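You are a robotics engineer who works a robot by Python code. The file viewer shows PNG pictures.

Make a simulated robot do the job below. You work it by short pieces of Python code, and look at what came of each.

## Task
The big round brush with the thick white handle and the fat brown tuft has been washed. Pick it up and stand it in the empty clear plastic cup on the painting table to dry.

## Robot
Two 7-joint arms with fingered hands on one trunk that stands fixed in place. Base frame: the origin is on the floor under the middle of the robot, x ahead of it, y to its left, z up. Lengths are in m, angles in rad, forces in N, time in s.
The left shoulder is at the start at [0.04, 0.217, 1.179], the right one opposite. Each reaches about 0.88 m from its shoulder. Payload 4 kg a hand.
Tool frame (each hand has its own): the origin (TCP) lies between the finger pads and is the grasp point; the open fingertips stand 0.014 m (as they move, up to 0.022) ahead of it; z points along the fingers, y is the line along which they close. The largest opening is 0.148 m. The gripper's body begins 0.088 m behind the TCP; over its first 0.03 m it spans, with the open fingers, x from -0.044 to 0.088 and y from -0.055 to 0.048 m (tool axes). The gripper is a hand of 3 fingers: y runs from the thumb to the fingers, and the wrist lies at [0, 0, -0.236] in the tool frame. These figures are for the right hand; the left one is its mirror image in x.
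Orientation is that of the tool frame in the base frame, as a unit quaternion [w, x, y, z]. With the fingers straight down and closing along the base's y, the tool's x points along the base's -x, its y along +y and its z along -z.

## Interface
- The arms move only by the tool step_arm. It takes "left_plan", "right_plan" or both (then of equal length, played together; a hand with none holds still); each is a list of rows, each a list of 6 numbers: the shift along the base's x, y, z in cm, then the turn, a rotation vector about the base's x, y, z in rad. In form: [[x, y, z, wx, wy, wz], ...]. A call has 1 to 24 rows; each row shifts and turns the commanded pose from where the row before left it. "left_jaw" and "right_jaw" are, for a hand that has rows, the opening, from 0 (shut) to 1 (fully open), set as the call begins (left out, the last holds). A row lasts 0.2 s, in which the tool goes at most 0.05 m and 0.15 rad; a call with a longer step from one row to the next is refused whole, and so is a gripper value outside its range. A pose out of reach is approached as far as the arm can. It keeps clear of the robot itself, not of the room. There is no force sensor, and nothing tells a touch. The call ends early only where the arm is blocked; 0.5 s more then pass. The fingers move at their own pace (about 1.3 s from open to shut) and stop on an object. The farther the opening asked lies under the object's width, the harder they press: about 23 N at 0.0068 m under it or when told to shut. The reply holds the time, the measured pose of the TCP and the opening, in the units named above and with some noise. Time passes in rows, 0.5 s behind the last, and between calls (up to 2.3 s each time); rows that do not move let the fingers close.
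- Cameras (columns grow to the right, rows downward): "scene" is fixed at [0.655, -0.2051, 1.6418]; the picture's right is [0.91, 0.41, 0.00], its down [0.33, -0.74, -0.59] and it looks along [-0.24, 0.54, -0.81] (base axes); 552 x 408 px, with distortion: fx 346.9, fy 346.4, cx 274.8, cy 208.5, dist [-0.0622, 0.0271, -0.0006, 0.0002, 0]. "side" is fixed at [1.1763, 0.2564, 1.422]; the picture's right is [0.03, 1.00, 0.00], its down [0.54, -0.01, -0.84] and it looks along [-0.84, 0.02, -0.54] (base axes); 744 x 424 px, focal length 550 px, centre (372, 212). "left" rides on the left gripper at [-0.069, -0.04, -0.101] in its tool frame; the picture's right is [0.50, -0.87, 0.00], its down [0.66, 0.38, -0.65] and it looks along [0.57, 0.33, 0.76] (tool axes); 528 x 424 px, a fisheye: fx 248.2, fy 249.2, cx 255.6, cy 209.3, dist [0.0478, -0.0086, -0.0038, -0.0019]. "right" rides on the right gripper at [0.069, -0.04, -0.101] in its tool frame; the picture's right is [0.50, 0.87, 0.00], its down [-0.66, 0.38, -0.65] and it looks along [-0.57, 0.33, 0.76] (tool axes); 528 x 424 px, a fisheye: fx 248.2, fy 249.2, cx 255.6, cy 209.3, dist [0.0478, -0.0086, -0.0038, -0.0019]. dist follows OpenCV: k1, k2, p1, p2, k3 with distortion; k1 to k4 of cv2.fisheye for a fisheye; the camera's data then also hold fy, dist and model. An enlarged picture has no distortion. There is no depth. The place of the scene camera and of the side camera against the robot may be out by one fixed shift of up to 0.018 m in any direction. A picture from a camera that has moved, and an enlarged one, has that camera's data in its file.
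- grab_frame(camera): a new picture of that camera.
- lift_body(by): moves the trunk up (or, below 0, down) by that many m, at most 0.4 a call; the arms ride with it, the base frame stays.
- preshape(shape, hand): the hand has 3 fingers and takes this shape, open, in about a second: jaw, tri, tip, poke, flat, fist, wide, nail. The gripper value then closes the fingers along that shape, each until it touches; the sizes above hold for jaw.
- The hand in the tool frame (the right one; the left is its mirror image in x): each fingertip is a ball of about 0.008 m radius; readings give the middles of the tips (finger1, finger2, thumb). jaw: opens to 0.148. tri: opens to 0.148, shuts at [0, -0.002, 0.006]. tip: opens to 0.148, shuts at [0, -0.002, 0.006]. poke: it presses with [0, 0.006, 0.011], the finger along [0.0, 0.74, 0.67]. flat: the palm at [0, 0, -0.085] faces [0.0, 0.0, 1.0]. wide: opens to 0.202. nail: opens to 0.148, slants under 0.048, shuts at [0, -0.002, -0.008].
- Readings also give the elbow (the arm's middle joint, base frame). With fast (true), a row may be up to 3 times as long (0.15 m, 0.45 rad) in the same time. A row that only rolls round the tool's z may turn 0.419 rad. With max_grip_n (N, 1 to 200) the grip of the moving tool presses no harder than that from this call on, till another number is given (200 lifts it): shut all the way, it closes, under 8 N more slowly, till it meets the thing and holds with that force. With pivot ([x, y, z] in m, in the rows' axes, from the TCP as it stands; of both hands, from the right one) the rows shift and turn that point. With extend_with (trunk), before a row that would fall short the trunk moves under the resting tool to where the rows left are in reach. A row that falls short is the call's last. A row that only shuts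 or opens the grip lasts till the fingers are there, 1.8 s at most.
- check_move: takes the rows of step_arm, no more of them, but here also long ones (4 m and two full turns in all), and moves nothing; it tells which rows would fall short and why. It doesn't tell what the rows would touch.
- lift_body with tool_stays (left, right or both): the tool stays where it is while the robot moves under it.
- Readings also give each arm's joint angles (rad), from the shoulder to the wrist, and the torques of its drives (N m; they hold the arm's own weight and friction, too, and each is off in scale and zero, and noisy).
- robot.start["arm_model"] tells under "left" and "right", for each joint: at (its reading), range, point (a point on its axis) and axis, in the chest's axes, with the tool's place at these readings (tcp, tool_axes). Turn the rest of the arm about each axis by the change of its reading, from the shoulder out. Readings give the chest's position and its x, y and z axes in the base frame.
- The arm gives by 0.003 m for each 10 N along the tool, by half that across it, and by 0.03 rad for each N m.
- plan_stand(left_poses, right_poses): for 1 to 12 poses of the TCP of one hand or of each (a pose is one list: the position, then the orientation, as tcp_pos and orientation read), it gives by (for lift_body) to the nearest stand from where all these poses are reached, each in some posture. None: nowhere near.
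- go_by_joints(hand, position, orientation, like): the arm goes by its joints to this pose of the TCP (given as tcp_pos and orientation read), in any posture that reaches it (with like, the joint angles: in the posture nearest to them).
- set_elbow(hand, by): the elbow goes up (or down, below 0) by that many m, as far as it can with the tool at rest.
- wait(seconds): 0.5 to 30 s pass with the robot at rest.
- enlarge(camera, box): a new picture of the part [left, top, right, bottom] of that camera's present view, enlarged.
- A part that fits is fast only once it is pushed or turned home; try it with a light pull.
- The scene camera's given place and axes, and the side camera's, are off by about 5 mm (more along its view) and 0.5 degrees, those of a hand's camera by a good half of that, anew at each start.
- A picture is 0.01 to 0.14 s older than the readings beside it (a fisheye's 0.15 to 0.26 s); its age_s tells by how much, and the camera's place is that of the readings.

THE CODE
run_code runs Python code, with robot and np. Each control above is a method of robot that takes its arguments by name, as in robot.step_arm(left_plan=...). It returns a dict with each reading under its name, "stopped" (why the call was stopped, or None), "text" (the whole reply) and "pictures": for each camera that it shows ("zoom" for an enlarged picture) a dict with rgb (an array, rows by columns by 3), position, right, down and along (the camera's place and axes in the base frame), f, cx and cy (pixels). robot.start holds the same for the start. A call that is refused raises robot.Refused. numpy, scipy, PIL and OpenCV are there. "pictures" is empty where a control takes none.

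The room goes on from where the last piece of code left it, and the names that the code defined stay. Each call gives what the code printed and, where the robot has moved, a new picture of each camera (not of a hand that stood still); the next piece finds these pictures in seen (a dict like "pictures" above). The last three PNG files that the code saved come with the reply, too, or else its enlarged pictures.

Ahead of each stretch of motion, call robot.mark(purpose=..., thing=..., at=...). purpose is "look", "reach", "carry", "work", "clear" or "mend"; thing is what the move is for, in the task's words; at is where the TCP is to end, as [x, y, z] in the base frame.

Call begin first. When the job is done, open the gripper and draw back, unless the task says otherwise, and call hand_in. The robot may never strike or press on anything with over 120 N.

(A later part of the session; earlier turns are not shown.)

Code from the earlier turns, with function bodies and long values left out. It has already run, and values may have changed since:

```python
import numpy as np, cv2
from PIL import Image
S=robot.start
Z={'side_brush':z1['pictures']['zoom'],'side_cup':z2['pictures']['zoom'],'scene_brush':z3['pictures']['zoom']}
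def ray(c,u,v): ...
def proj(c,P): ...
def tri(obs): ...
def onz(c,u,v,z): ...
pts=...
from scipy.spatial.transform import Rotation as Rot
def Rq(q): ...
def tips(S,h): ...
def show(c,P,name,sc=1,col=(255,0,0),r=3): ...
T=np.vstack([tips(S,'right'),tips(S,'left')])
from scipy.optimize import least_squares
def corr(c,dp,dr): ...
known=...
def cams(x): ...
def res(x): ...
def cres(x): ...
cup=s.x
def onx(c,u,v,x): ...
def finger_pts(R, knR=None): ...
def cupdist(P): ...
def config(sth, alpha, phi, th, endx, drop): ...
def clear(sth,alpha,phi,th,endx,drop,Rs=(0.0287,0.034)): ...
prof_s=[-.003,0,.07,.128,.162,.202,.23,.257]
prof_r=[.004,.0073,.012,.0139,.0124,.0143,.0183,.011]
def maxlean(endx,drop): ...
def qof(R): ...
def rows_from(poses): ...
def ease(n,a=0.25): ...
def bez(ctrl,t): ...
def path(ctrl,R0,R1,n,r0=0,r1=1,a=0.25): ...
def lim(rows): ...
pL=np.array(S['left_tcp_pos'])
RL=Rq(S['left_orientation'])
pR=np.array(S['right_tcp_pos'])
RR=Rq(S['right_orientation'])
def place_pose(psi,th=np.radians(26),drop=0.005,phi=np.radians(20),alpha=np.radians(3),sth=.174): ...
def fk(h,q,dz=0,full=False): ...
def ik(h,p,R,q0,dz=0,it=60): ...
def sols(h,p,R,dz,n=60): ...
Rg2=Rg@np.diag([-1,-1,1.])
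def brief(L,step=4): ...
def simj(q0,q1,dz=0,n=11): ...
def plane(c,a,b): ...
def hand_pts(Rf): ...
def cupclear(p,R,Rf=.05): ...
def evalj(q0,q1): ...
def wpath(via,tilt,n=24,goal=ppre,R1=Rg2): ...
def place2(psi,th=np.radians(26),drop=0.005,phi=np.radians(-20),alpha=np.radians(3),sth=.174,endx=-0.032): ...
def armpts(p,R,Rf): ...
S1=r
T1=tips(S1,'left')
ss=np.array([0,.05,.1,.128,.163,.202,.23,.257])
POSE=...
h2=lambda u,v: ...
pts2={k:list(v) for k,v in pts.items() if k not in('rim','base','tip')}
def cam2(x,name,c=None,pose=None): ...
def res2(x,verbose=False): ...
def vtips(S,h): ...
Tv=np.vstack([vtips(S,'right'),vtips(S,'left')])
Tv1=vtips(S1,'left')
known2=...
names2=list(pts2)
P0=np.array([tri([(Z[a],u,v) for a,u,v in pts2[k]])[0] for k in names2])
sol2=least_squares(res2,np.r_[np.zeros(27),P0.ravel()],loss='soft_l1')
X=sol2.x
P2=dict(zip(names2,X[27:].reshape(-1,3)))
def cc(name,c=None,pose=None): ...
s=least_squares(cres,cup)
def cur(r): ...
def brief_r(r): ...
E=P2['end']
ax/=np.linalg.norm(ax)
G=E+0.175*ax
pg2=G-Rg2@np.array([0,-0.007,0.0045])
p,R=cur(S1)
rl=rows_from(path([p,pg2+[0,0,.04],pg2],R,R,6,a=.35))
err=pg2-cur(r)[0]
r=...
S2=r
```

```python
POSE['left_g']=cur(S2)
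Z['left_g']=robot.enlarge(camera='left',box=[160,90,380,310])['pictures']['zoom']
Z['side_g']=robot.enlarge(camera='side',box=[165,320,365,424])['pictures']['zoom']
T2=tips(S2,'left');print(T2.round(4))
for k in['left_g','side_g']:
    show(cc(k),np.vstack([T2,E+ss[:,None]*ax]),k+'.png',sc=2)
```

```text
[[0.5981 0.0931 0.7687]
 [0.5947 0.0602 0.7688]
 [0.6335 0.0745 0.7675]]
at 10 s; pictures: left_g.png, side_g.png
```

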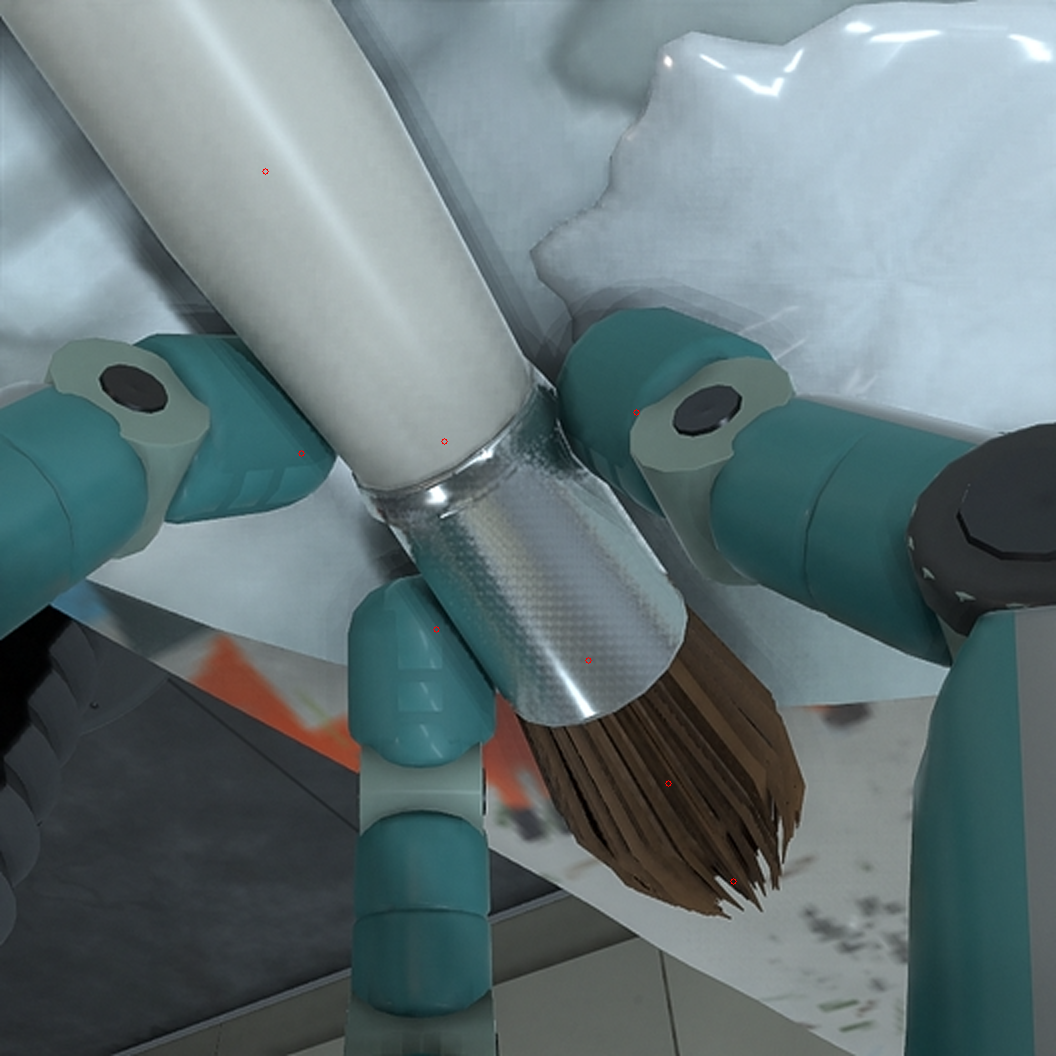

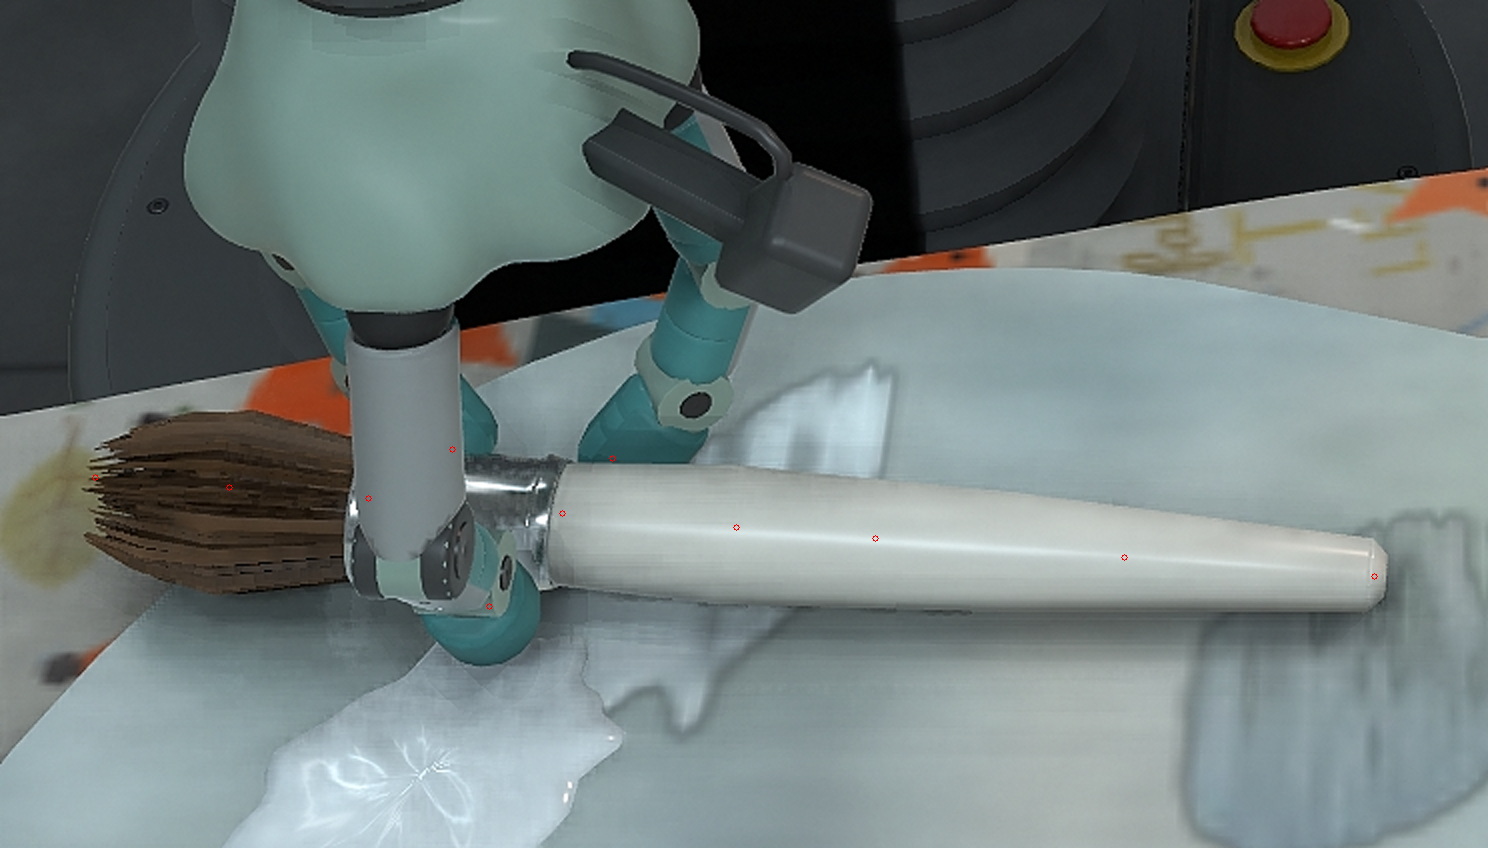

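```python
p2,R2=cur(S2)
totool=lambda P,p,R:(np.array(P)-p)@R
lf=cc('left_x',seen['left'],cur(S2)) if 'left' in seen else None
print('hub2',totool(tri([(cc('left_g'),*h2(134,388)),(cc('side_g'),*h2(696,404))])[0],p2,R2).round(4))
print('thumb hub2',totool(tri([(cc('left_g'),*h2(708,410)),(cc('side_g'),*h2(506,570))])[0],p2,R2).round(4))
print('thumb hub1',totool(tri([(cc('left_g'),*h2(1030,518)),(cc('side_g'),*h2(459,550))])[0],p2,R2).round(4))
fh=tri([(cc('left_g'),*h2(446,432)),(cc('side_g'),*h2(562,525))]);ft=tri([(cc('left_g'),*h2(600,660)),(cc('side_g'),*h2(366,510))]);print(fh,ft)
print(finger_pts(.0225)[[0,5,11,17]].round(4),finger_pts(.029)[[36,41,47,53]].round(4))
Et=totool(E,p2,R2);Ft=totool((fh[0]+ft[0])/2,p2,R2);ut=(Ft-Et)/np.linalg.norm(Ft-Et);print(Et,Ft,ut)
cup=s.x.copy();cup[4]=0.750;cup0=np.array([cup[0],cup[1],cup[4]]);H=cup[2]-cup[4]
def hand2(open_=0):
    F=np.vstack([finger_pts(.0225+open_)[:36],finger_pts(.029+open_)[36:]])
    return np.vstack([F,hand_pts(.03)[54:]])
def pose_for(psi,th,phi,endx,endz,endy=0):
    u=np.array([np.sin(th),0,np.cos(th)]);e1=np.array([np.cos(th),0,-np.sin(th)]);e2=np.array([0,1.,0])
    w=np.cos(phi)*e1+np.sin(phi)*e2
    wt=np.array([0,0,1.])-ut[2]*ut;wt/=np.linalg.norm(wt)
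    R=np.stack([u,w,np.cross(u,w)],1)@np.stack([ut,wt,np.cross(ut,wt)],1).T
    Rz=Rot.from_euler('z',psi).as_matrix();R=Rz@R
    return cup0+Rz@[endx,endy,endz]-R@Et,R
sb=np.linspace(0,.257,53);rb=np.interp(sb,prof_s,prof_r)
def clr(p,R,open_=0):
    F=hand2(open_);d=cupdist(p+F[:,:3]@R.T-cup0)-F[:,3]
    B=p+(Et+sb[:,None]*ut)@R.T;db=cupdist(B-cup0)-rb
    return dict(f=d[:54].reshape(3,-1).min(1).round(4).tolist(),body=round(d[54:].min(),3),end=round(db[:4].min(),4),shaft=round(db[15:].min(),4),endz=round(B[0,2]-cup0[2],4))
d2r=np.radians
for phi in(0,-10,-20,-30,-45):
    print(phi,clr(*pose_for(d2r(-20),d2r(25.5),d2r(phi),-.031,.009),.004))
```

```text
hub2 [-0.0344  0.0166 -0.0025]
thumb hub2 [-0.0094 -0.035  -0.0129]
thumb hub1 [-0.0088 -0.053  -0.0404]
(array([0.6138, 0.0853, 0.7676]), [array([ 0.0001,  0.0002, -0.0002]), array([-0.0001, -0.0002,  0.0002])]) (array([0.6126, 0.0468, 0.7731]), [array([ 0.0004,  0.0003, -0.0005]), array([-0.0004, -0.0003,  0.0005])])
[[ 0.0294  0.017  -0.093   0.012 ]
 [ 0.0449  0.0259 -0.0399  0.012 ]
 [ 0.0319  0.0184 -0.0113  0.01  ]
 [ 0.0195  0.0112  0.006   0.0095]] [[-0.     -0.034  -0.093   0.012 ]
 [-0.     -0.0558 -0.0414  0.012 ]
 [-0.     -0.0423 -0.0121  0.01  ]
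 [-0.     -0.029   0.006   0.0095]]
[-0.1728729  -0.00672485  0.01413001] [ 0.00962377 -0.00700409  0.00452666] [ 0.99861716 -0.00152802 -0.05254925]
0 {'f': [0.0244, -0.0001, 0.0045], 'body': np.float64(0.01), 'end': np.float64(0.0022), 'shaft': np.float64(0.0027), 'endz': np.float64(0.009)}
-10 {'f': [0.0257, 0.0044, 0.0021], 'body': np.float64(0.013), 'end': np.float64(0.0022), 'shaft': np.float64(0.0027), 'endz': np.float64(0.009)}
-20 {'f': [0.0273, 0.0074, 0.0005], 'body': np.float64(0.016), 'end': np.float64(0.0022), 'shaft': np.float64(0.0027), 'endz': np.float64(0.009)}
-30 {'f': [0.0291, 0.0073, -0.0003], 'body': np.float64(0.018), 'end': np.float64(0.0022), 'shaft': np.float64(0.0027), 'endz': np.float64(0.009)}
-45 {'f': [0.0319, 0.0029, -0.0004], 'body': np.float64(0.016), 'end': np.float64(0.0022), 'shaft': np.float64(0.0027), 'endz': np.float64(0.009)}
at 10 s; pictures: none, as the robot has not moved
```

```python
psi=d2r(-20);phi=d2r(-12)
pA,RA=pose_for(psi,d2r(18),phi,-.008,H+.035)
PC=path([p2,p2+[0,0,.22],pA+[0,-.2,.02],pA],R2,RA,22,.10,.9,a=.22)
rl=rows_from(PC);print(lim(rl),pA.round(3))
for p,R in PC[::2]:
    c=clr(p,R);print(p.round(3),'end',(p+R@Et).round(3),'tip',(p+R@(Et+.257*ut)).round(2),c['end'],c['shaft'],min(c['f']))
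pB,RB=pose_for(psi,d2r(25.5),phi,-.031,.013)
ex=rows_from([PC[-1],(pB,RB)])
print(robot.check_move(left_plan=rl+ex+[[-8,5,8,0,0,0]])['text'])
q=np.array(S2['left_joint angles'])
for p,R in PC[::3]+[(pB,RB)]:
    q,e=ik('left',p,R,q);print(q.round(2),fk('left',q,0,True)[2][3].round(2))
```

```text
(np.float64(3.52), np.float64(0.118)) [0.552 0.5   1.101]
[0.607 0.076 0.775] end [0.628 0.248 0.761] tip [ 0.61 -0.01  0.77] 0.2426 0.3049 0.3419
[0.607 0.077 0.789] end [0.628 0.248 0.776] tip [ 0.61 -0.01  0.79] 0.241 0.3033 0.3394
[0.606 0.082 0.833] end [0.626 0.253 0.819] tip [ 0.61 -0.    0.83] 0.2321 0.2943 0.3283
[0.601 0.102 0.897] end [0.6   0.271 0.857] tip [0.61 0.02 0.91] 0.2017 0.2643 0.3043
[0.593 0.138 0.957] end [0.573 0.296 0.889] tip [0.61 0.06 0.98] 0.1657 0.2298 0.2766
[0.584 0.187 1.007] end [0.549 0.327 0.911] tip [0.61 0.12 1.05] 0.1312 0.1945 0.2478
[0.575 0.244 1.047] end [0.529 0.36  0.926] tip [0.61 0.19 1.1 ] 0.0991 0.1604 0.2202
[0.566 0.307 1.076] end [0.515 0.394 0.935] tip [0.6  0.27 1.14] 0.0695 0.1299 0.1959
[0.558 0.375 1.095] end [0.509 0.428 0.938] tip [0.59 0.35 1.17] 0.0432 0.1059 0.1767
[0.554 0.442 1.103] end [0.511 0.464 0.936] tip [0.59 0.44 1.18] 0.0275 0.0936 0.1646
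[0.552 0.486 1.102] end [0.51  0.508 0.935] tip [0.58 0.48 1.18] 0.0456 0.097 0.1636
[0.552 0.5   1.101] end [0.509 0.522 0.934] tip [0.58 0.49 1.18] 0.0494 0.0988 0.1636
every row is in reach
left fingertips at the last pose, as now bent (base frame): [[0.464, 0.542, 0.986], [0.477, 0.536, 1.015], [0.489, 0.571, 0.996]]
[ 1.21  0.14 -1.39  0.89 -2.46  1.74  0.12] [0.39 0.24 1.06]
[ 1.26  0.18 -1.4   0.97 -2.45  1.81  0.13] [0.39 0.25 1.07]
[ 1.32  0.39 -1.26  1.31 -2.41  1.87  0.32] [0.38 0.33 1.1 ]
[ 1.26  0.66 -1.    1.62 -2.33  1.82  0.56] [0.34 0.42 1.1 ]
[ 1.09  0.9  -0.68  1.78 -2.19  1.68  0.71] [0.27 0.49 1.09]
[ 0.78  1.1  -0.31  1.8  -1.95  1.42  0.81] [0.18 0.54 1.07]
[ 0.37  1.19  0.09  1.69 -1.67  1.14  0.81] [0.12 0.56 1.06]
[ 0.39  1.21  0.09  1.49 -1.56  1.23  0.58] [0.12 0.56 1.07]
[ 0.23  1.06  0.02  1.35 -1.58  1.15  0.35] [0.11 0.53 1.01]
at 10 s; pictures: scene, side
```

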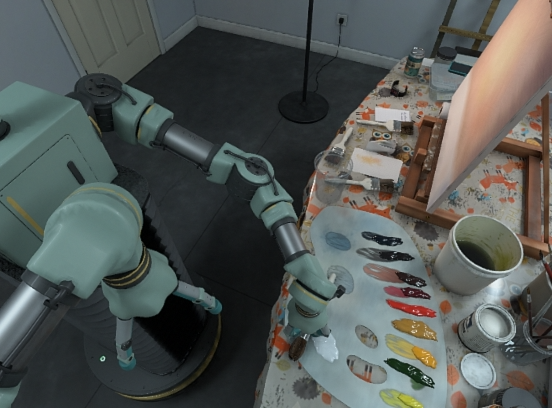

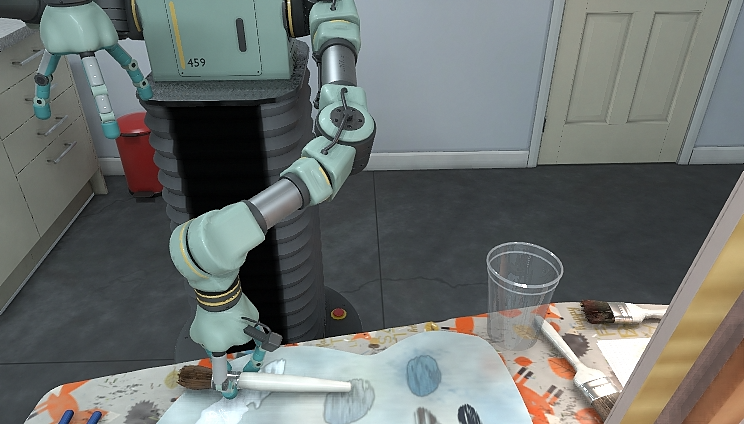

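```python
PC=path([p2,p2+[0,0,.23],pA+[0,-.2,.04],pA],R2,RA,22,.10,.9,a=.22)
rl=rows_from(PC);print(lim(rl),min(clr(p,R)['end'] for p,R in PC))
robot.mark(purpose='carry',thing='big round brush',at=[float(v) for v in pA])
r=robot.step_arm(left_plan=rl);brief_r(r);S3=r;print(pA-cur(r)[0],Rot.from_matrix(RA@cur(r)[1].T).as_rotvec())
```

```text
(np.float64(3.58), np.float64(0.118)) 0.0325
t 15.6 stopped None tcp [0.55, 0.5017, 1.0993] [0.18, 0.797, -0.204, 0.54] gap 0.021
[[-0.0071, 0.0055, 0.0051], [0.005, 0.005, 0.005], [-0.0003, -0.03, 0.007]] [0.382, 1.169, 0.176, 1.504, -1.653, 1.314, 0.576] [0.1185, 0.556, 1.0604]
[ 0.00215928 -0.00130299  0.00179542] [ 0.00274365 -0.00267124 -0.00181307]
at 16 s; pictures: scene, left, side
```

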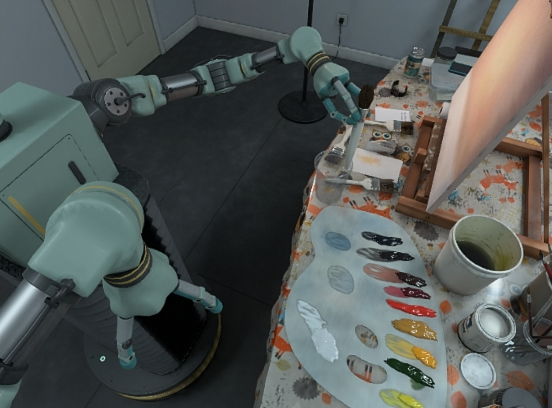

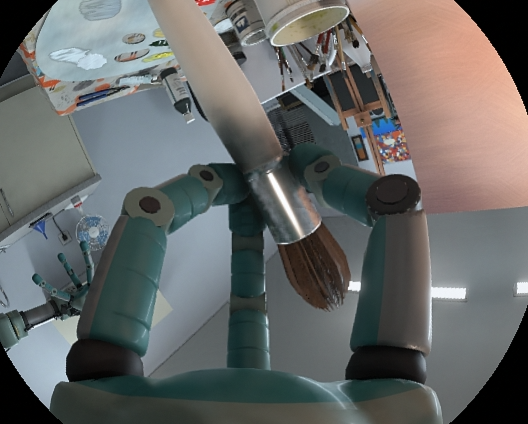

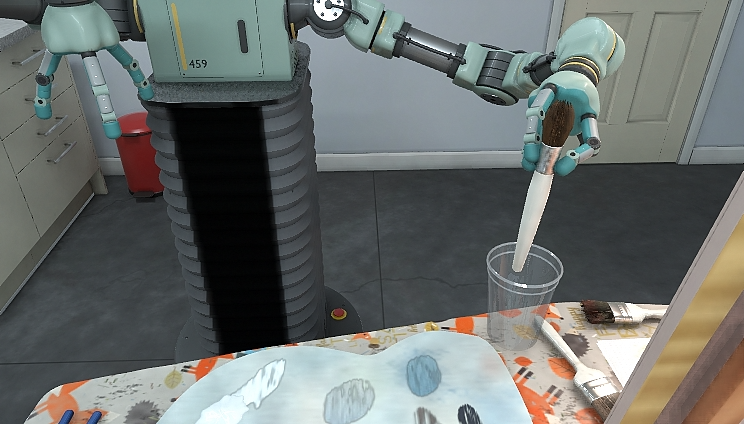

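```python
p3,R3=cur(S3);POSE['left_3']=(p3,R3)
Z['left_3']=robot.enlarge(camera='left',box=[130,60,390,320])['pictures']['zoom']
Z['side_3']=robot.enlarge(camera='side',box=[470,80,630,300])['pictures']['zoom']
Z['scene_3']=robot.enlarge(camera='scene',box=[300,70,400,200])['pictures']['zoom']
T3=tips(S3,'left')
circ=lambda R,z:np.array([[cup[0]+R*np.cos(a),cup[1]+R*np.sin(a),z] for a in np.linspace(0,2*np.pi,17)[:-1]])
for k in['left_3','side_3','scene_3']:
    show(cc(k),np.vstack([T3,p3+(Et+ss[:,None]*ut)@R3.T,circ(cup[3],cup[2])]),k+'.png',sc=2 if k=='left_3' else 3)
```

```text
at 16 s; pictures: left_3.png, scene_3.png
```

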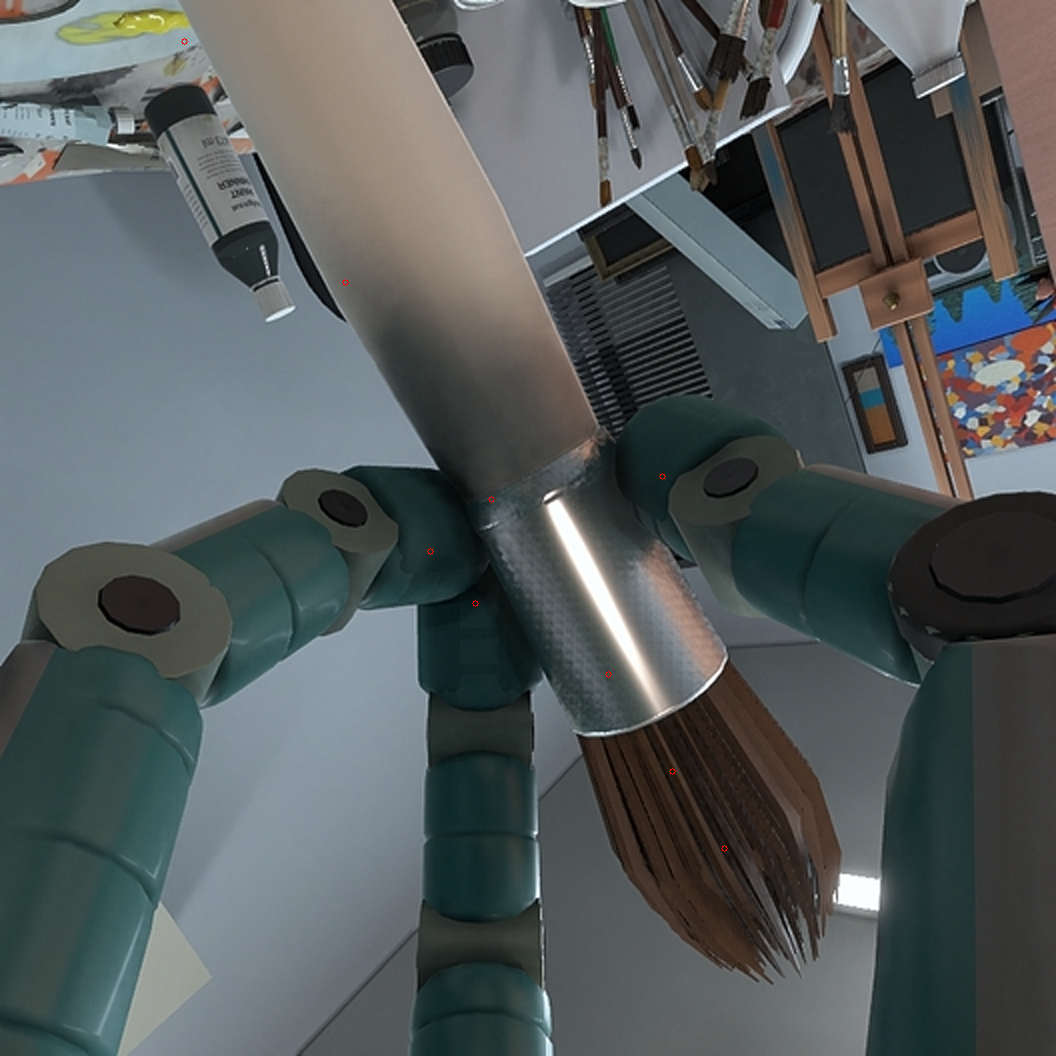

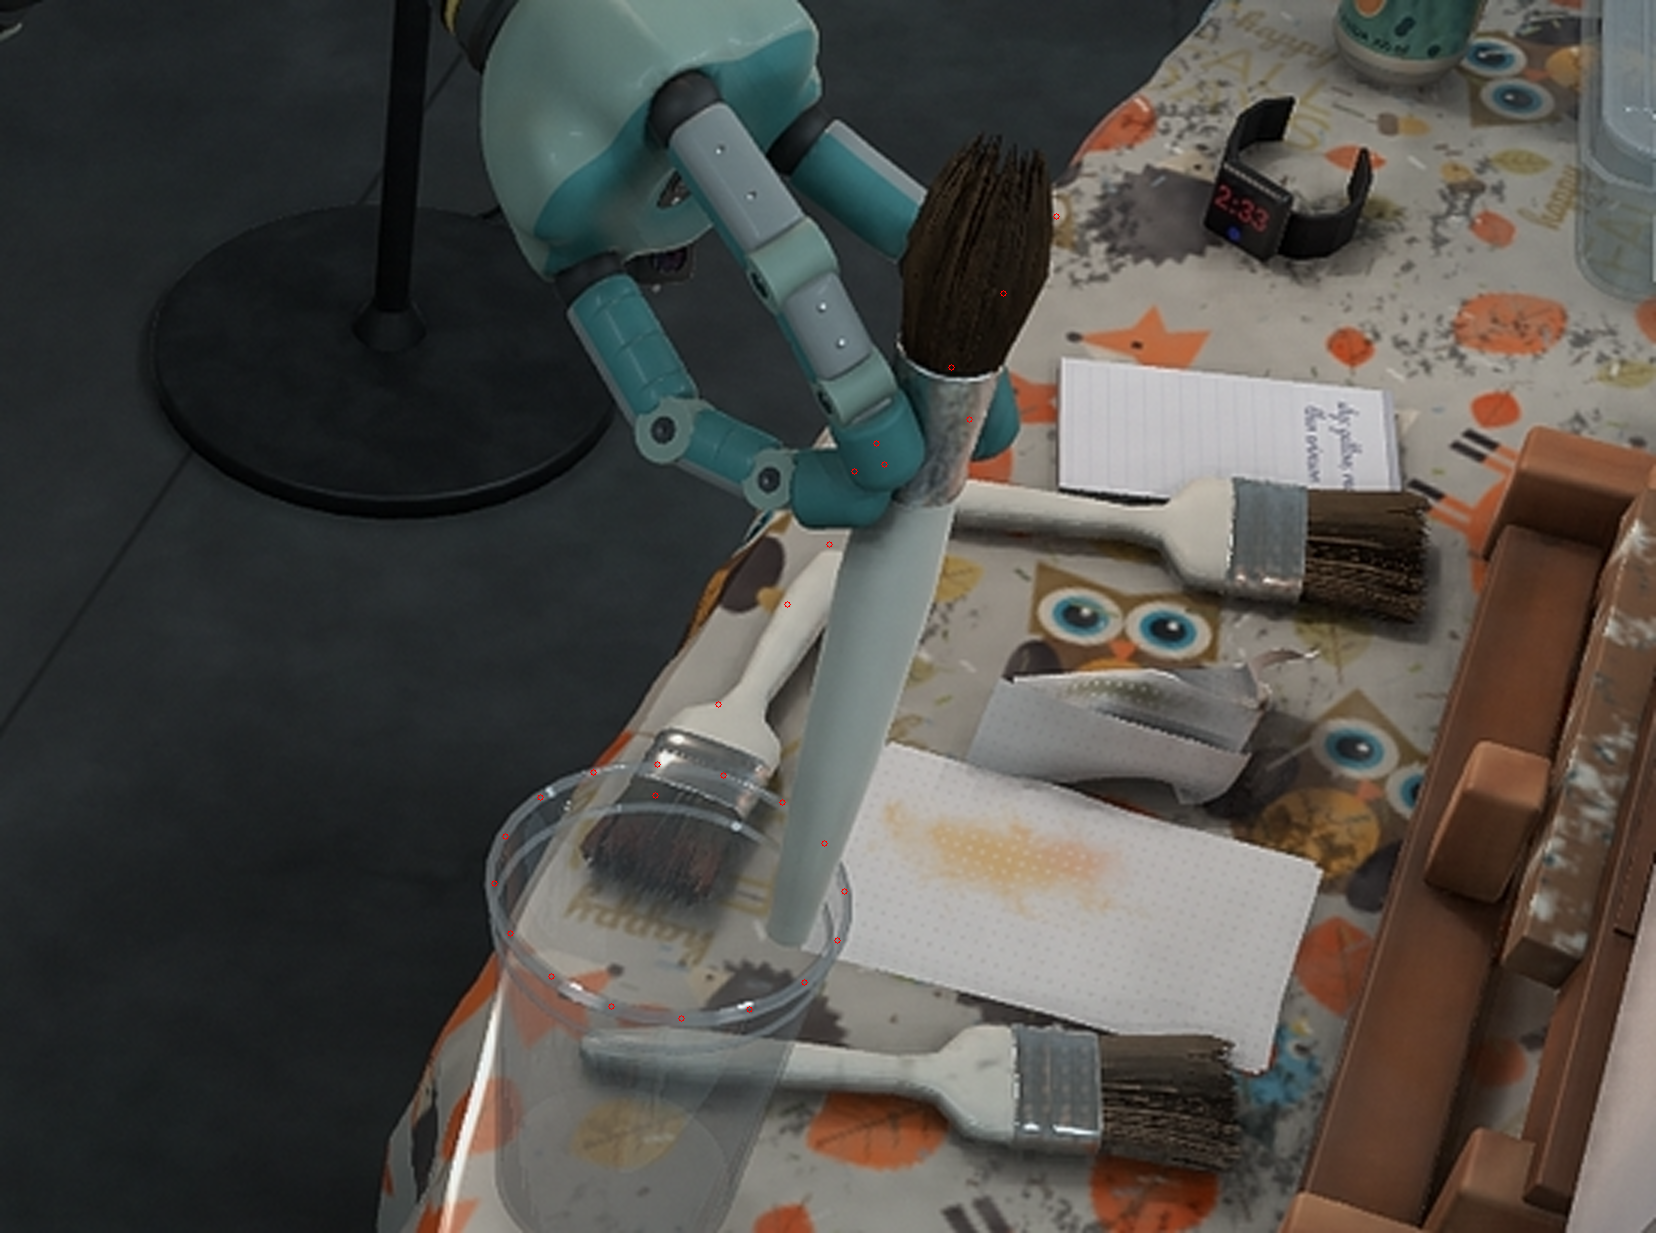

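```python
show(cc('side_3'),np.vstack([T3,circ(cup[3],cup[2])]),'side_3.png',sc=2)
Z['side_3b']=robot.enlarge(camera='side',box=[500,90,620,200])['pictures']['zoom']
show(cc('side_3b'),T3,'side_3b.png',sc=2)
```

```text
at 16 s; pictures: side_3.png, side_3b.png
```

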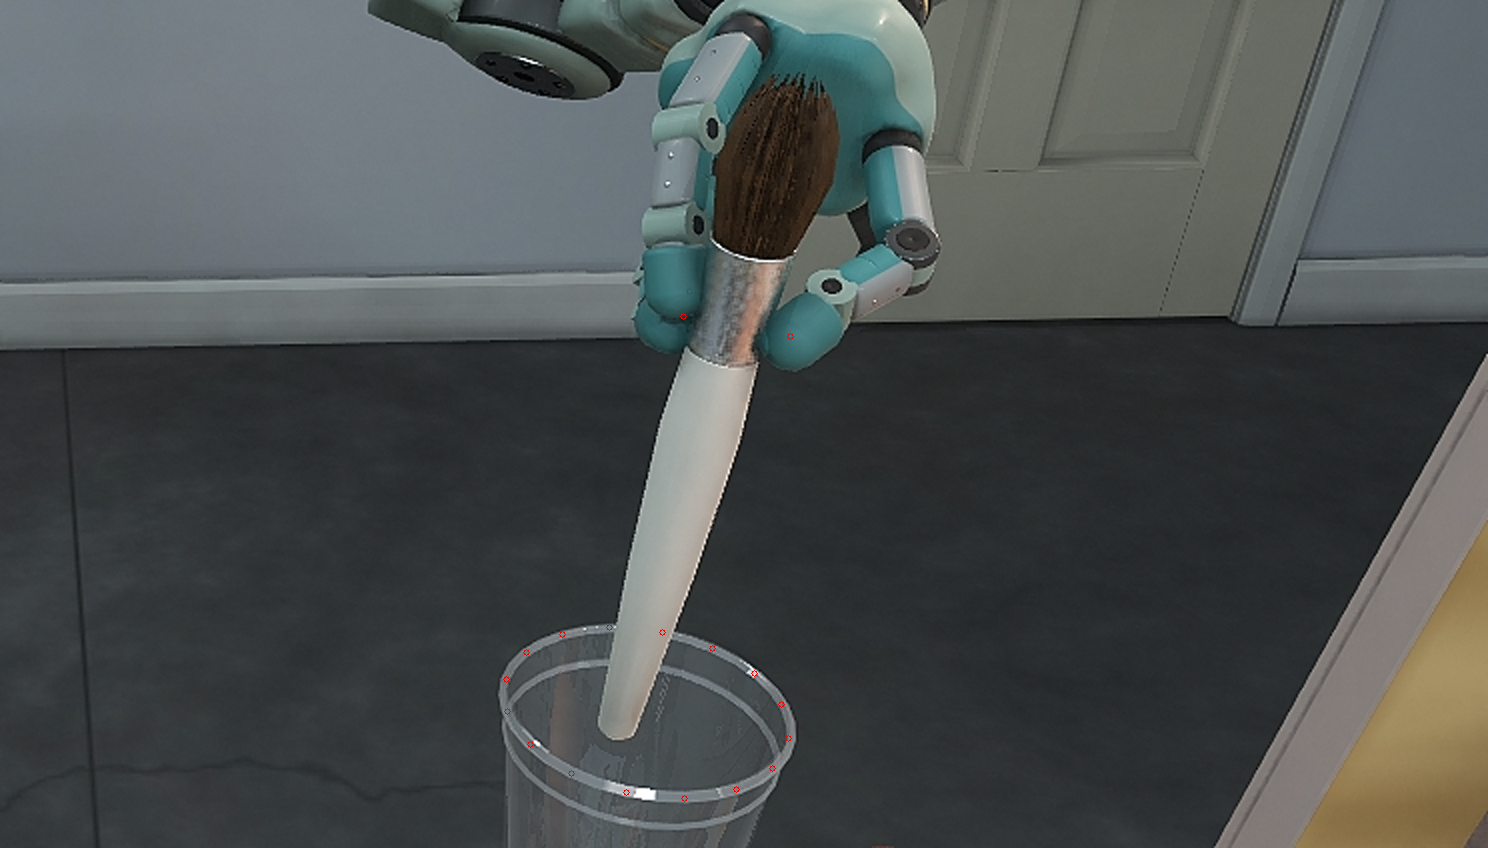

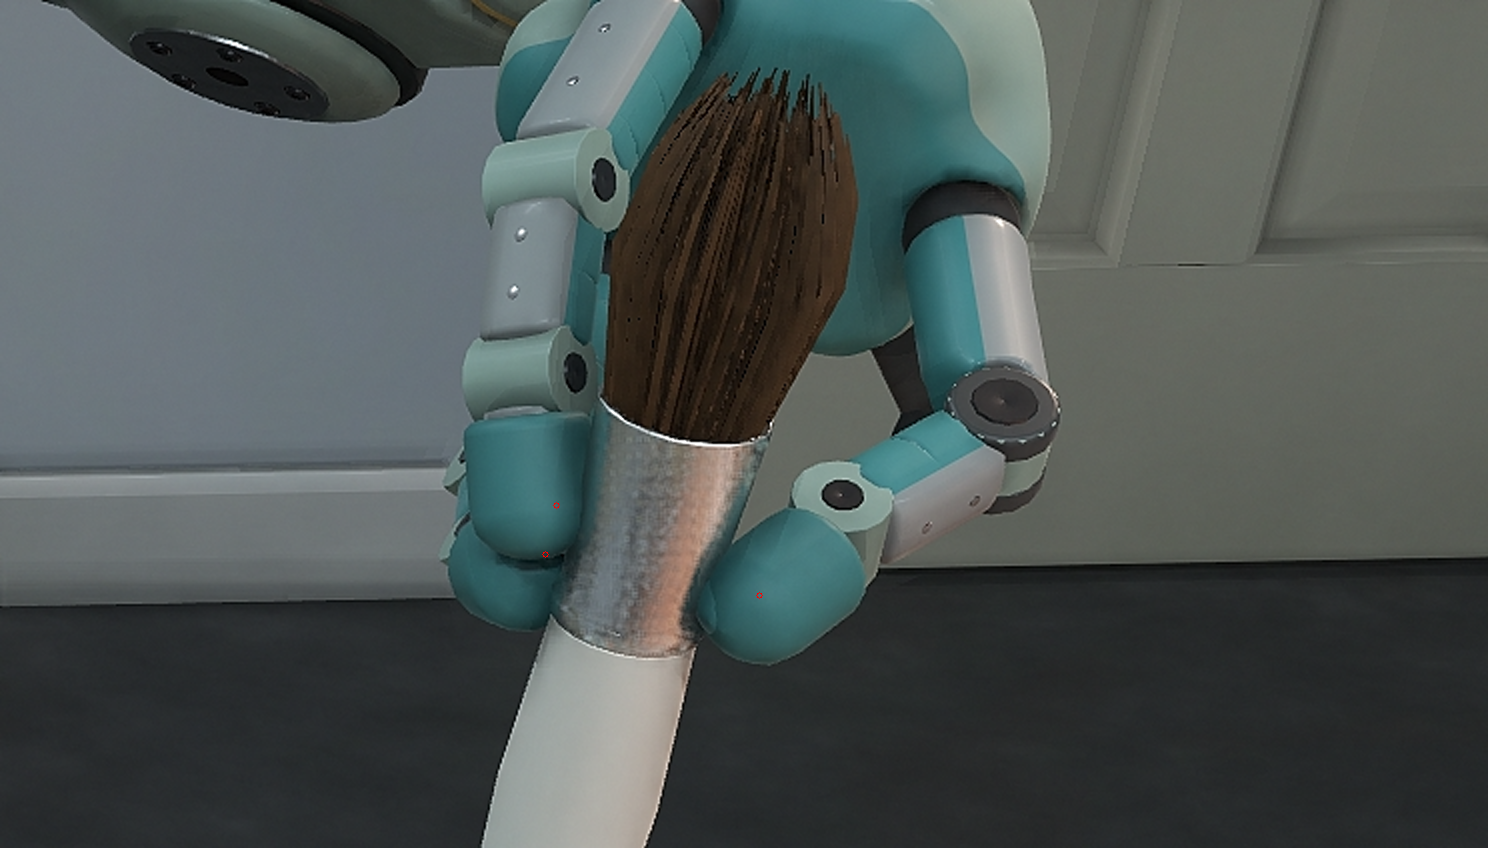

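```python
h3=lambda u,v:((u+.5)/3-.5,(v+.5)/3-.5)
e3=tri([(cc('side_3'),*h2(617,724)),(cc('scene_3'),*h3(789,931))])
fh3=tri([(cc('side_3b'),*h2(622,630)),(cc('scene_3'),*h3(920,490)),(cc('left_3'),*h2(535,472))])
ft3=tri([(cc('side_3b'),*h2(686,413)),(cc('scene_3'),*h3(950,357)),(cc('left_3'),*h2(649,683))])
for a in(e3,fh3,ft3): print(a,totool(a[0],p3,R3).round(4))
u3=(fh3[0]+ft3[0])/2-e3[0];print(np.linalg.norm(u3));u3/=np.linalg.norm(u3);print(u3,np.degrees(np.arccos(u3[2])),u3@R3)
print('hub1 f1',totool(tri([(cc('left_3'),*h2(139,603)),(cc('side_3b'),*h2(1004,400))])[0],p3,R3))
for k in ('scene_3',):
    F=hand2();F[:36]=finger_pts(.011)[:36];F[36:]=finger_pts(.0325)[36:]
    show(cc(k),p3+F[:,:3]@R3.T,'m.png',sc=2)
```

```text
(array([0.5603, 0.4927, 0.9253]), [array([ 0.0002, -0.0005, -0.0006]), array([-0.0002,  0.0005,  0.0006])]) [-0.1578 -0.0093  0.074 ]
(array([0.5665, 0.5037, 1.0865]), [array([-0.0002, -0.0002,  0.0003]), array([0.0008, 0.001 , 0.0012]), array([-0.0006, -0.0009, -0.0014])]) [-0.0067 -0.0111  0.0165]
(array([0.5648, 0.509 , 1.1246]), [array([0.0002, 0.0006, 0.0001]), array([0.0004, 0.0011, 0.0014]), array([-0.0006, -0.0017, -0.0015])]) [ 0.0276 -0.0122 -0.001 ]
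0.18084525843936303
[0.0295833  0.07547889 0.99670847] 4.650033099220458 [ 0.93037911 -0.01334685 -0.36635581]
hub1 f1 [-0.06633467 -0.05009816 -0.11077665]
Traceback (most recent call last):
  File "code28", line 10, in <module>
    F=hand2();F[:36]=finger_pts(.011)[:36];F[36:]=finger_pts(.0325)[36:]
                                           ~^^^^^
ValueError: could not broadcast input array from shape (18,4) into shape (24,4)
at 16 s; pictures: none, as the robot has not moved
```

```python
Et=totool(e3[0],p3,R3);ut=u3@R3;print(Et,ut,Et+ut*(-Et[0]/ut[0]),-Et[0]/ut[0])
def hand2(Rf=None):
    a,b=(.0105,.0325) if Rf is None else (Rf,max(Rf,.0325))
    return np.vstack([finger_pts(a)[:36],finger_pts(b)[36:],hand_pts(.03)[54:]])
pin=Et+ut*(-Et[0]/ut[0]);Lp=-Et[0]/ut[0]
def clr(p,R,Rf=None,free=False):
    F=hand2(Rf);d=cupdist(p+F[:,:3]@R.T-cup0)-F[:,3]
    if free:
        y=R[:,1];u=np.array([0,0,1.])-y[2]*y;u/=np.linalg.norm(u);B=p+R@pin+(sb[:,None]-Lp)*u
    else: B=p+(Et+sb[:,None]*ut)@R.T
    db=cupdist(B-cup0)-rb
    return dict(f=d[:54].reshape(3,-1).min(1).round(4).tolist(),body=round(float(d[54:].min()),3),end=round(float(db[:4].min()),4),shaft=round(float(db[15:].min()),4),E=(B[0]-cup0).round(3).tolist())
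for ph in(10,0,-10,-20):
    print(ph,clr(*pose_for(psi,d2r(26),d2r(ph),-.031,.012),.037))
print('az of tool z',np.degrees(np.arctan2(R3[1,2],R3[0,2])),R3.round(2))
psi=d2r(-30)
pM,RM=pose_for(psi,d2r(11),0,-.022,.045)
print(clr(pM,RM),clr(pM,RM,free=True))
pI,RI=pose_for(psi,d2r(3),0,-.004,H+.02)
PI=path([p3,pI+[0,0,.0],pI+[0,0,-.01],pM],R3,RM,12,0.05,1,a=.25)
for p,R in PI: print(p.round(3),clr(p,R),clr(p,R,free=True)['end'])
rl=rows_from(PI);print(lim(rl))
pB,RB=pose_for(psi,d2r(26),0,-.031,.012)
print(robot.check_move(left_plan=rl+rows_from([PI[-1],(pB,RB)])+[[-6,4,8,0,0,0]])['text'])
a=S3['pictures'];print(a.keys())
g=robot.grab_frame(camera='left')['pictures']['left']['rgb']
if 'left' in a: Image.fromarray(np.hstack([a['left']['rgb'],g])).save('cmp.png')
```

```text
[-0.15779938 -0.00925726  0.07400505] [ 0.93037911 -0.01334685 -0.36635581] [ 0.         -0.01152099  0.01186832] 0.16960761737908545
10 {'f': [0.0311, -0.001, 0.0133], 'body': 0.038, 'end': 0.0025, 'shaft': 0.0027, 'E': [-0.029, 0.011, 0.012]}
0 {'f': [0.0318, 0.0053, 0.0099], 'body': 0.038, 'end': 0.0025, 'shaft': 0.0027, 'E': [-0.029, 0.011, 0.012]}
-10 {'f': [0.033, 0.0104, 0.0068], 'body': 0.038, 'end': 0.0025, 'shaft': 0.0027, 'E': [-0.029, 0.011, 0.012]}
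-20 {'f': [0.0345, 0.0132, 0.0043], 'body': 0.038, 'end': 0.0025, 'shaft': 0.0027, 'E': [-0.029, 0.011, 0.012]}
az of tool z -32.79212637855639 [[ 0.33 -0.52  0.79]
 [-0.13 -0.85 -0.51]
 [ 0.93  0.07 -0.35]]
{'f': [0.0696, 0.0434, 0.0622], 'body': 0.071, 'end': 0.0143, 'shaft': 0.0299, 'E': [-0.019, 0.011, 0.045]} {'f': [0.0696, 0.0434, 0.0622], 'body': 0.071, 'end': 0.0254, 'shaft': 0.0272, 'E': [0.01, -0.003, 0.042]}
[0.55  0.502 1.099] {'f': [0.1955, 0.1688, 0.1843], 'body': 0.148, 'end': 0.0171, 'shaft': 0.0859, 'E': [0.043, -0.027, 0.175]} 0.0174
[0.547 0.502 1.099] {'f': [0.1952, 0.168, 0.1839], 'body': 0.148, 'end': 0.0174, 'shaft': 0.0857, 'E': [0.04, -0.026, 0.175]} 0.0179
[0.539 0.504 1.097] {'f': [0.1943, 0.1658, 0.1828], 'body': 0.149, 'end': 0.0198, 'shaft': 0.0854, 'E': [0.032, -0.023, 0.173]} 0.0205
[0.525 0.508 1.093] {'f': [0.191, 0.161, 0.1794], 'body': 0.151, 'end': 0.0279, 'shaft': 0.0846, 'E': [0.016, -0.017, 0.169]} 0.0267
[0.514 0.51  1.08 ] {'f': [0.1795, 0.1491, 0.1684], 'body': 0.146, 'end': 0.035, 'shaft': 0.0781, 'E': [0.002, -0.011, 0.156]} 0.0315
[0.51  0.511 1.064] {'f': [0.1628, 0.1333, 0.1524], 'body': 0.135, 'end': 0.0362, 'shaft': 0.0666, 'E': [-0.005, -0.007, 0.139]} 0.0335
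[0.509 0.511 1.046] {'f': [0.1456, 0.117, 0.1357], 'body': 0.123, 'end': 0.0336, 'shaft': 0.0549, 'E': [-0.009, -0.003, 0.122]} 0.0334
[0.509 0.511 1.029] {'f': [0.1284, 0.1006, 0.119], 'body': 0.111, 'end': 0.0298, 'shaft': 0.0445, 'E': [-0.012, 0.0, 0.104]} 0.0325
[0.51  0.51  1.011] {'f': [0.1113, 0.0843, 0.1024], 'body': 0.099, 'end': 0.0256, 'shaft': 0.0374, 'E': [-0.014, 0.003, 0.087]} 0.031
[0.51  0.51  0.994] {'f': [0.0944, 0.0679, 0.0861], 'body': 0.088, 'end': 0.0212, 'shaft': 0.0342, 'E': [-0.016, 0.006, 0.07]} 0.0291
[0.511 0.51  0.979] {'f': [0.0805, 0.0543, 0.0727], 'body': 0.078, 'end': 0.0174, 'shaft': 0.0318, 'E': [-0.018, 0.009, 0.056]} 0.0271
[0.511 0.509 0.971] {'f': [0.0723, 0.0461, 0.0648], 'body': 0.073, 'end': 0.0151, 'shaft': 0.0304, 'E': [-0.019, 0.01, 0.048]} 0.0259
[0.511 0.509 0.968] {'f': [0.0696, 0.0434, 0.0622], 'body': 0.071, 'end': 0.0143, 'shaft': 0.0299, 'E': [-0.019, 0.011, 0.045]} 0.0254
(np.float64(1.74), np.float64(0.026))
every row is in reach
left fingertips at the last pose, as now bent (base frame): [[0.479, 0.527, 0.996], [0.487, 0.523, 1.004], [0.503, 0.554, 1.0]]
dict_keys([])
at 16 s; pictures: scene, side
```

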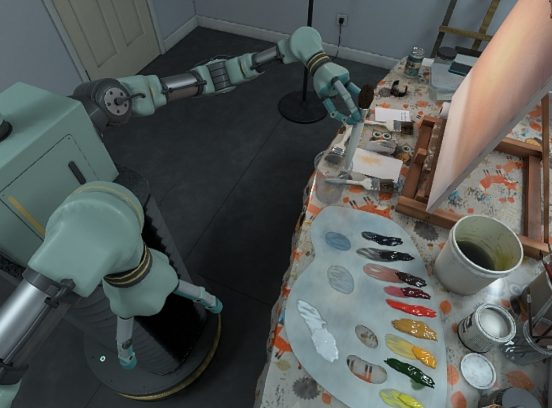

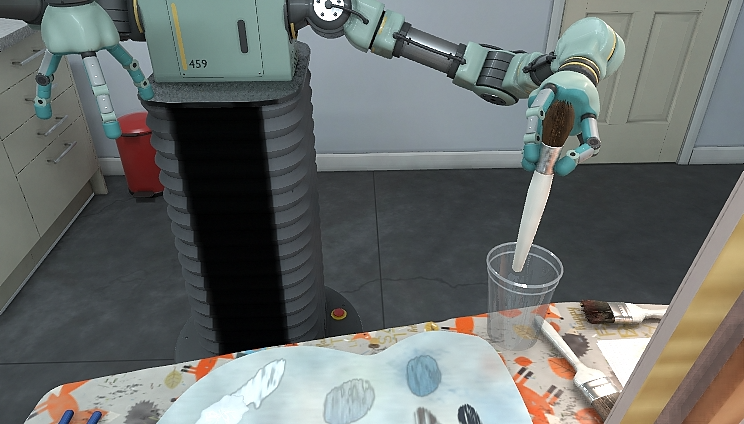

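```python
psi=d2r(-25);phi=d2r(-6)
pM,RM=pose_for(psi,d2r(11),phi,-.022,.04)
pI,RI=pose_for(psi,d2r(3),phi,-.002,H+.02)
PI=path([p3,pI,pI+[0,0,-.01],pM],R3,RM,11,0.05,1,a=.27)
print(min(min(clr(p,R)['end'],clr(p,R,free=True)['end'],clr(p,R)['shaft']) for p,R in PI))
rl=rows_from(PI)
robot.mark(purpose='carry',thing='big round brush into the clear cup',at=[float(v) for v in pM])
r=robot.step_arm(left_plan=rl);brief_r(r);S4=r;p4,R4=cur(r);print(pM-p4,Rot.from_matrix(RM@R4.T).as_rotvec())
def look(tag,p,R,Sx):
    POSE['left_'+tag]=(p,R)
    Z['left_'+tag]=robot.enlarge(camera='left',box=[130,60,390,320])['pictures']['zoom']
    Z['side_'+tag]=robot.enlarge(camera='side',box=[460,150,620,360])['pictures']['zoom']
    Z['scene_'+tag]=robot.enlarge(camera='scene',box=[300,105,400,212])['pictures']['zoom']
    for k in['left_','side_','scene_']:
        show(cc(k+tag),np.vstack([tips(Sx,'left'),p+(Et+ss[:,None]*ut)@R.T,circ(cup[3],cup[2]),circ(cup[5],cup[4])]),k+tag+'.png',sc=2)
look('4',p4,R4,S4)
```

```text
0.0139
t 18.2 stopped None tcp [0.5124, 0.5106, 0.9643] [0.132, 0.843, -0.236, 0.464] gap 0.0209
[[-0.0071, 0.0055, 0.0051], [0.005, 0.005, 0.005], [-0.0003, -0.03, 0.007]] [0.045, 1.114, 0.281, 1.557, -1.747, 1.269, 0.454] [0.0784, 0.5461, 1.0265]
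[-0.00052156 -0.00021421 -0.00135451] [-0.00238048  0.00433977  0.00103535]
at 18 s; pictures: scene, left, side, left_4.png, side_4.png, scene_4.png
```

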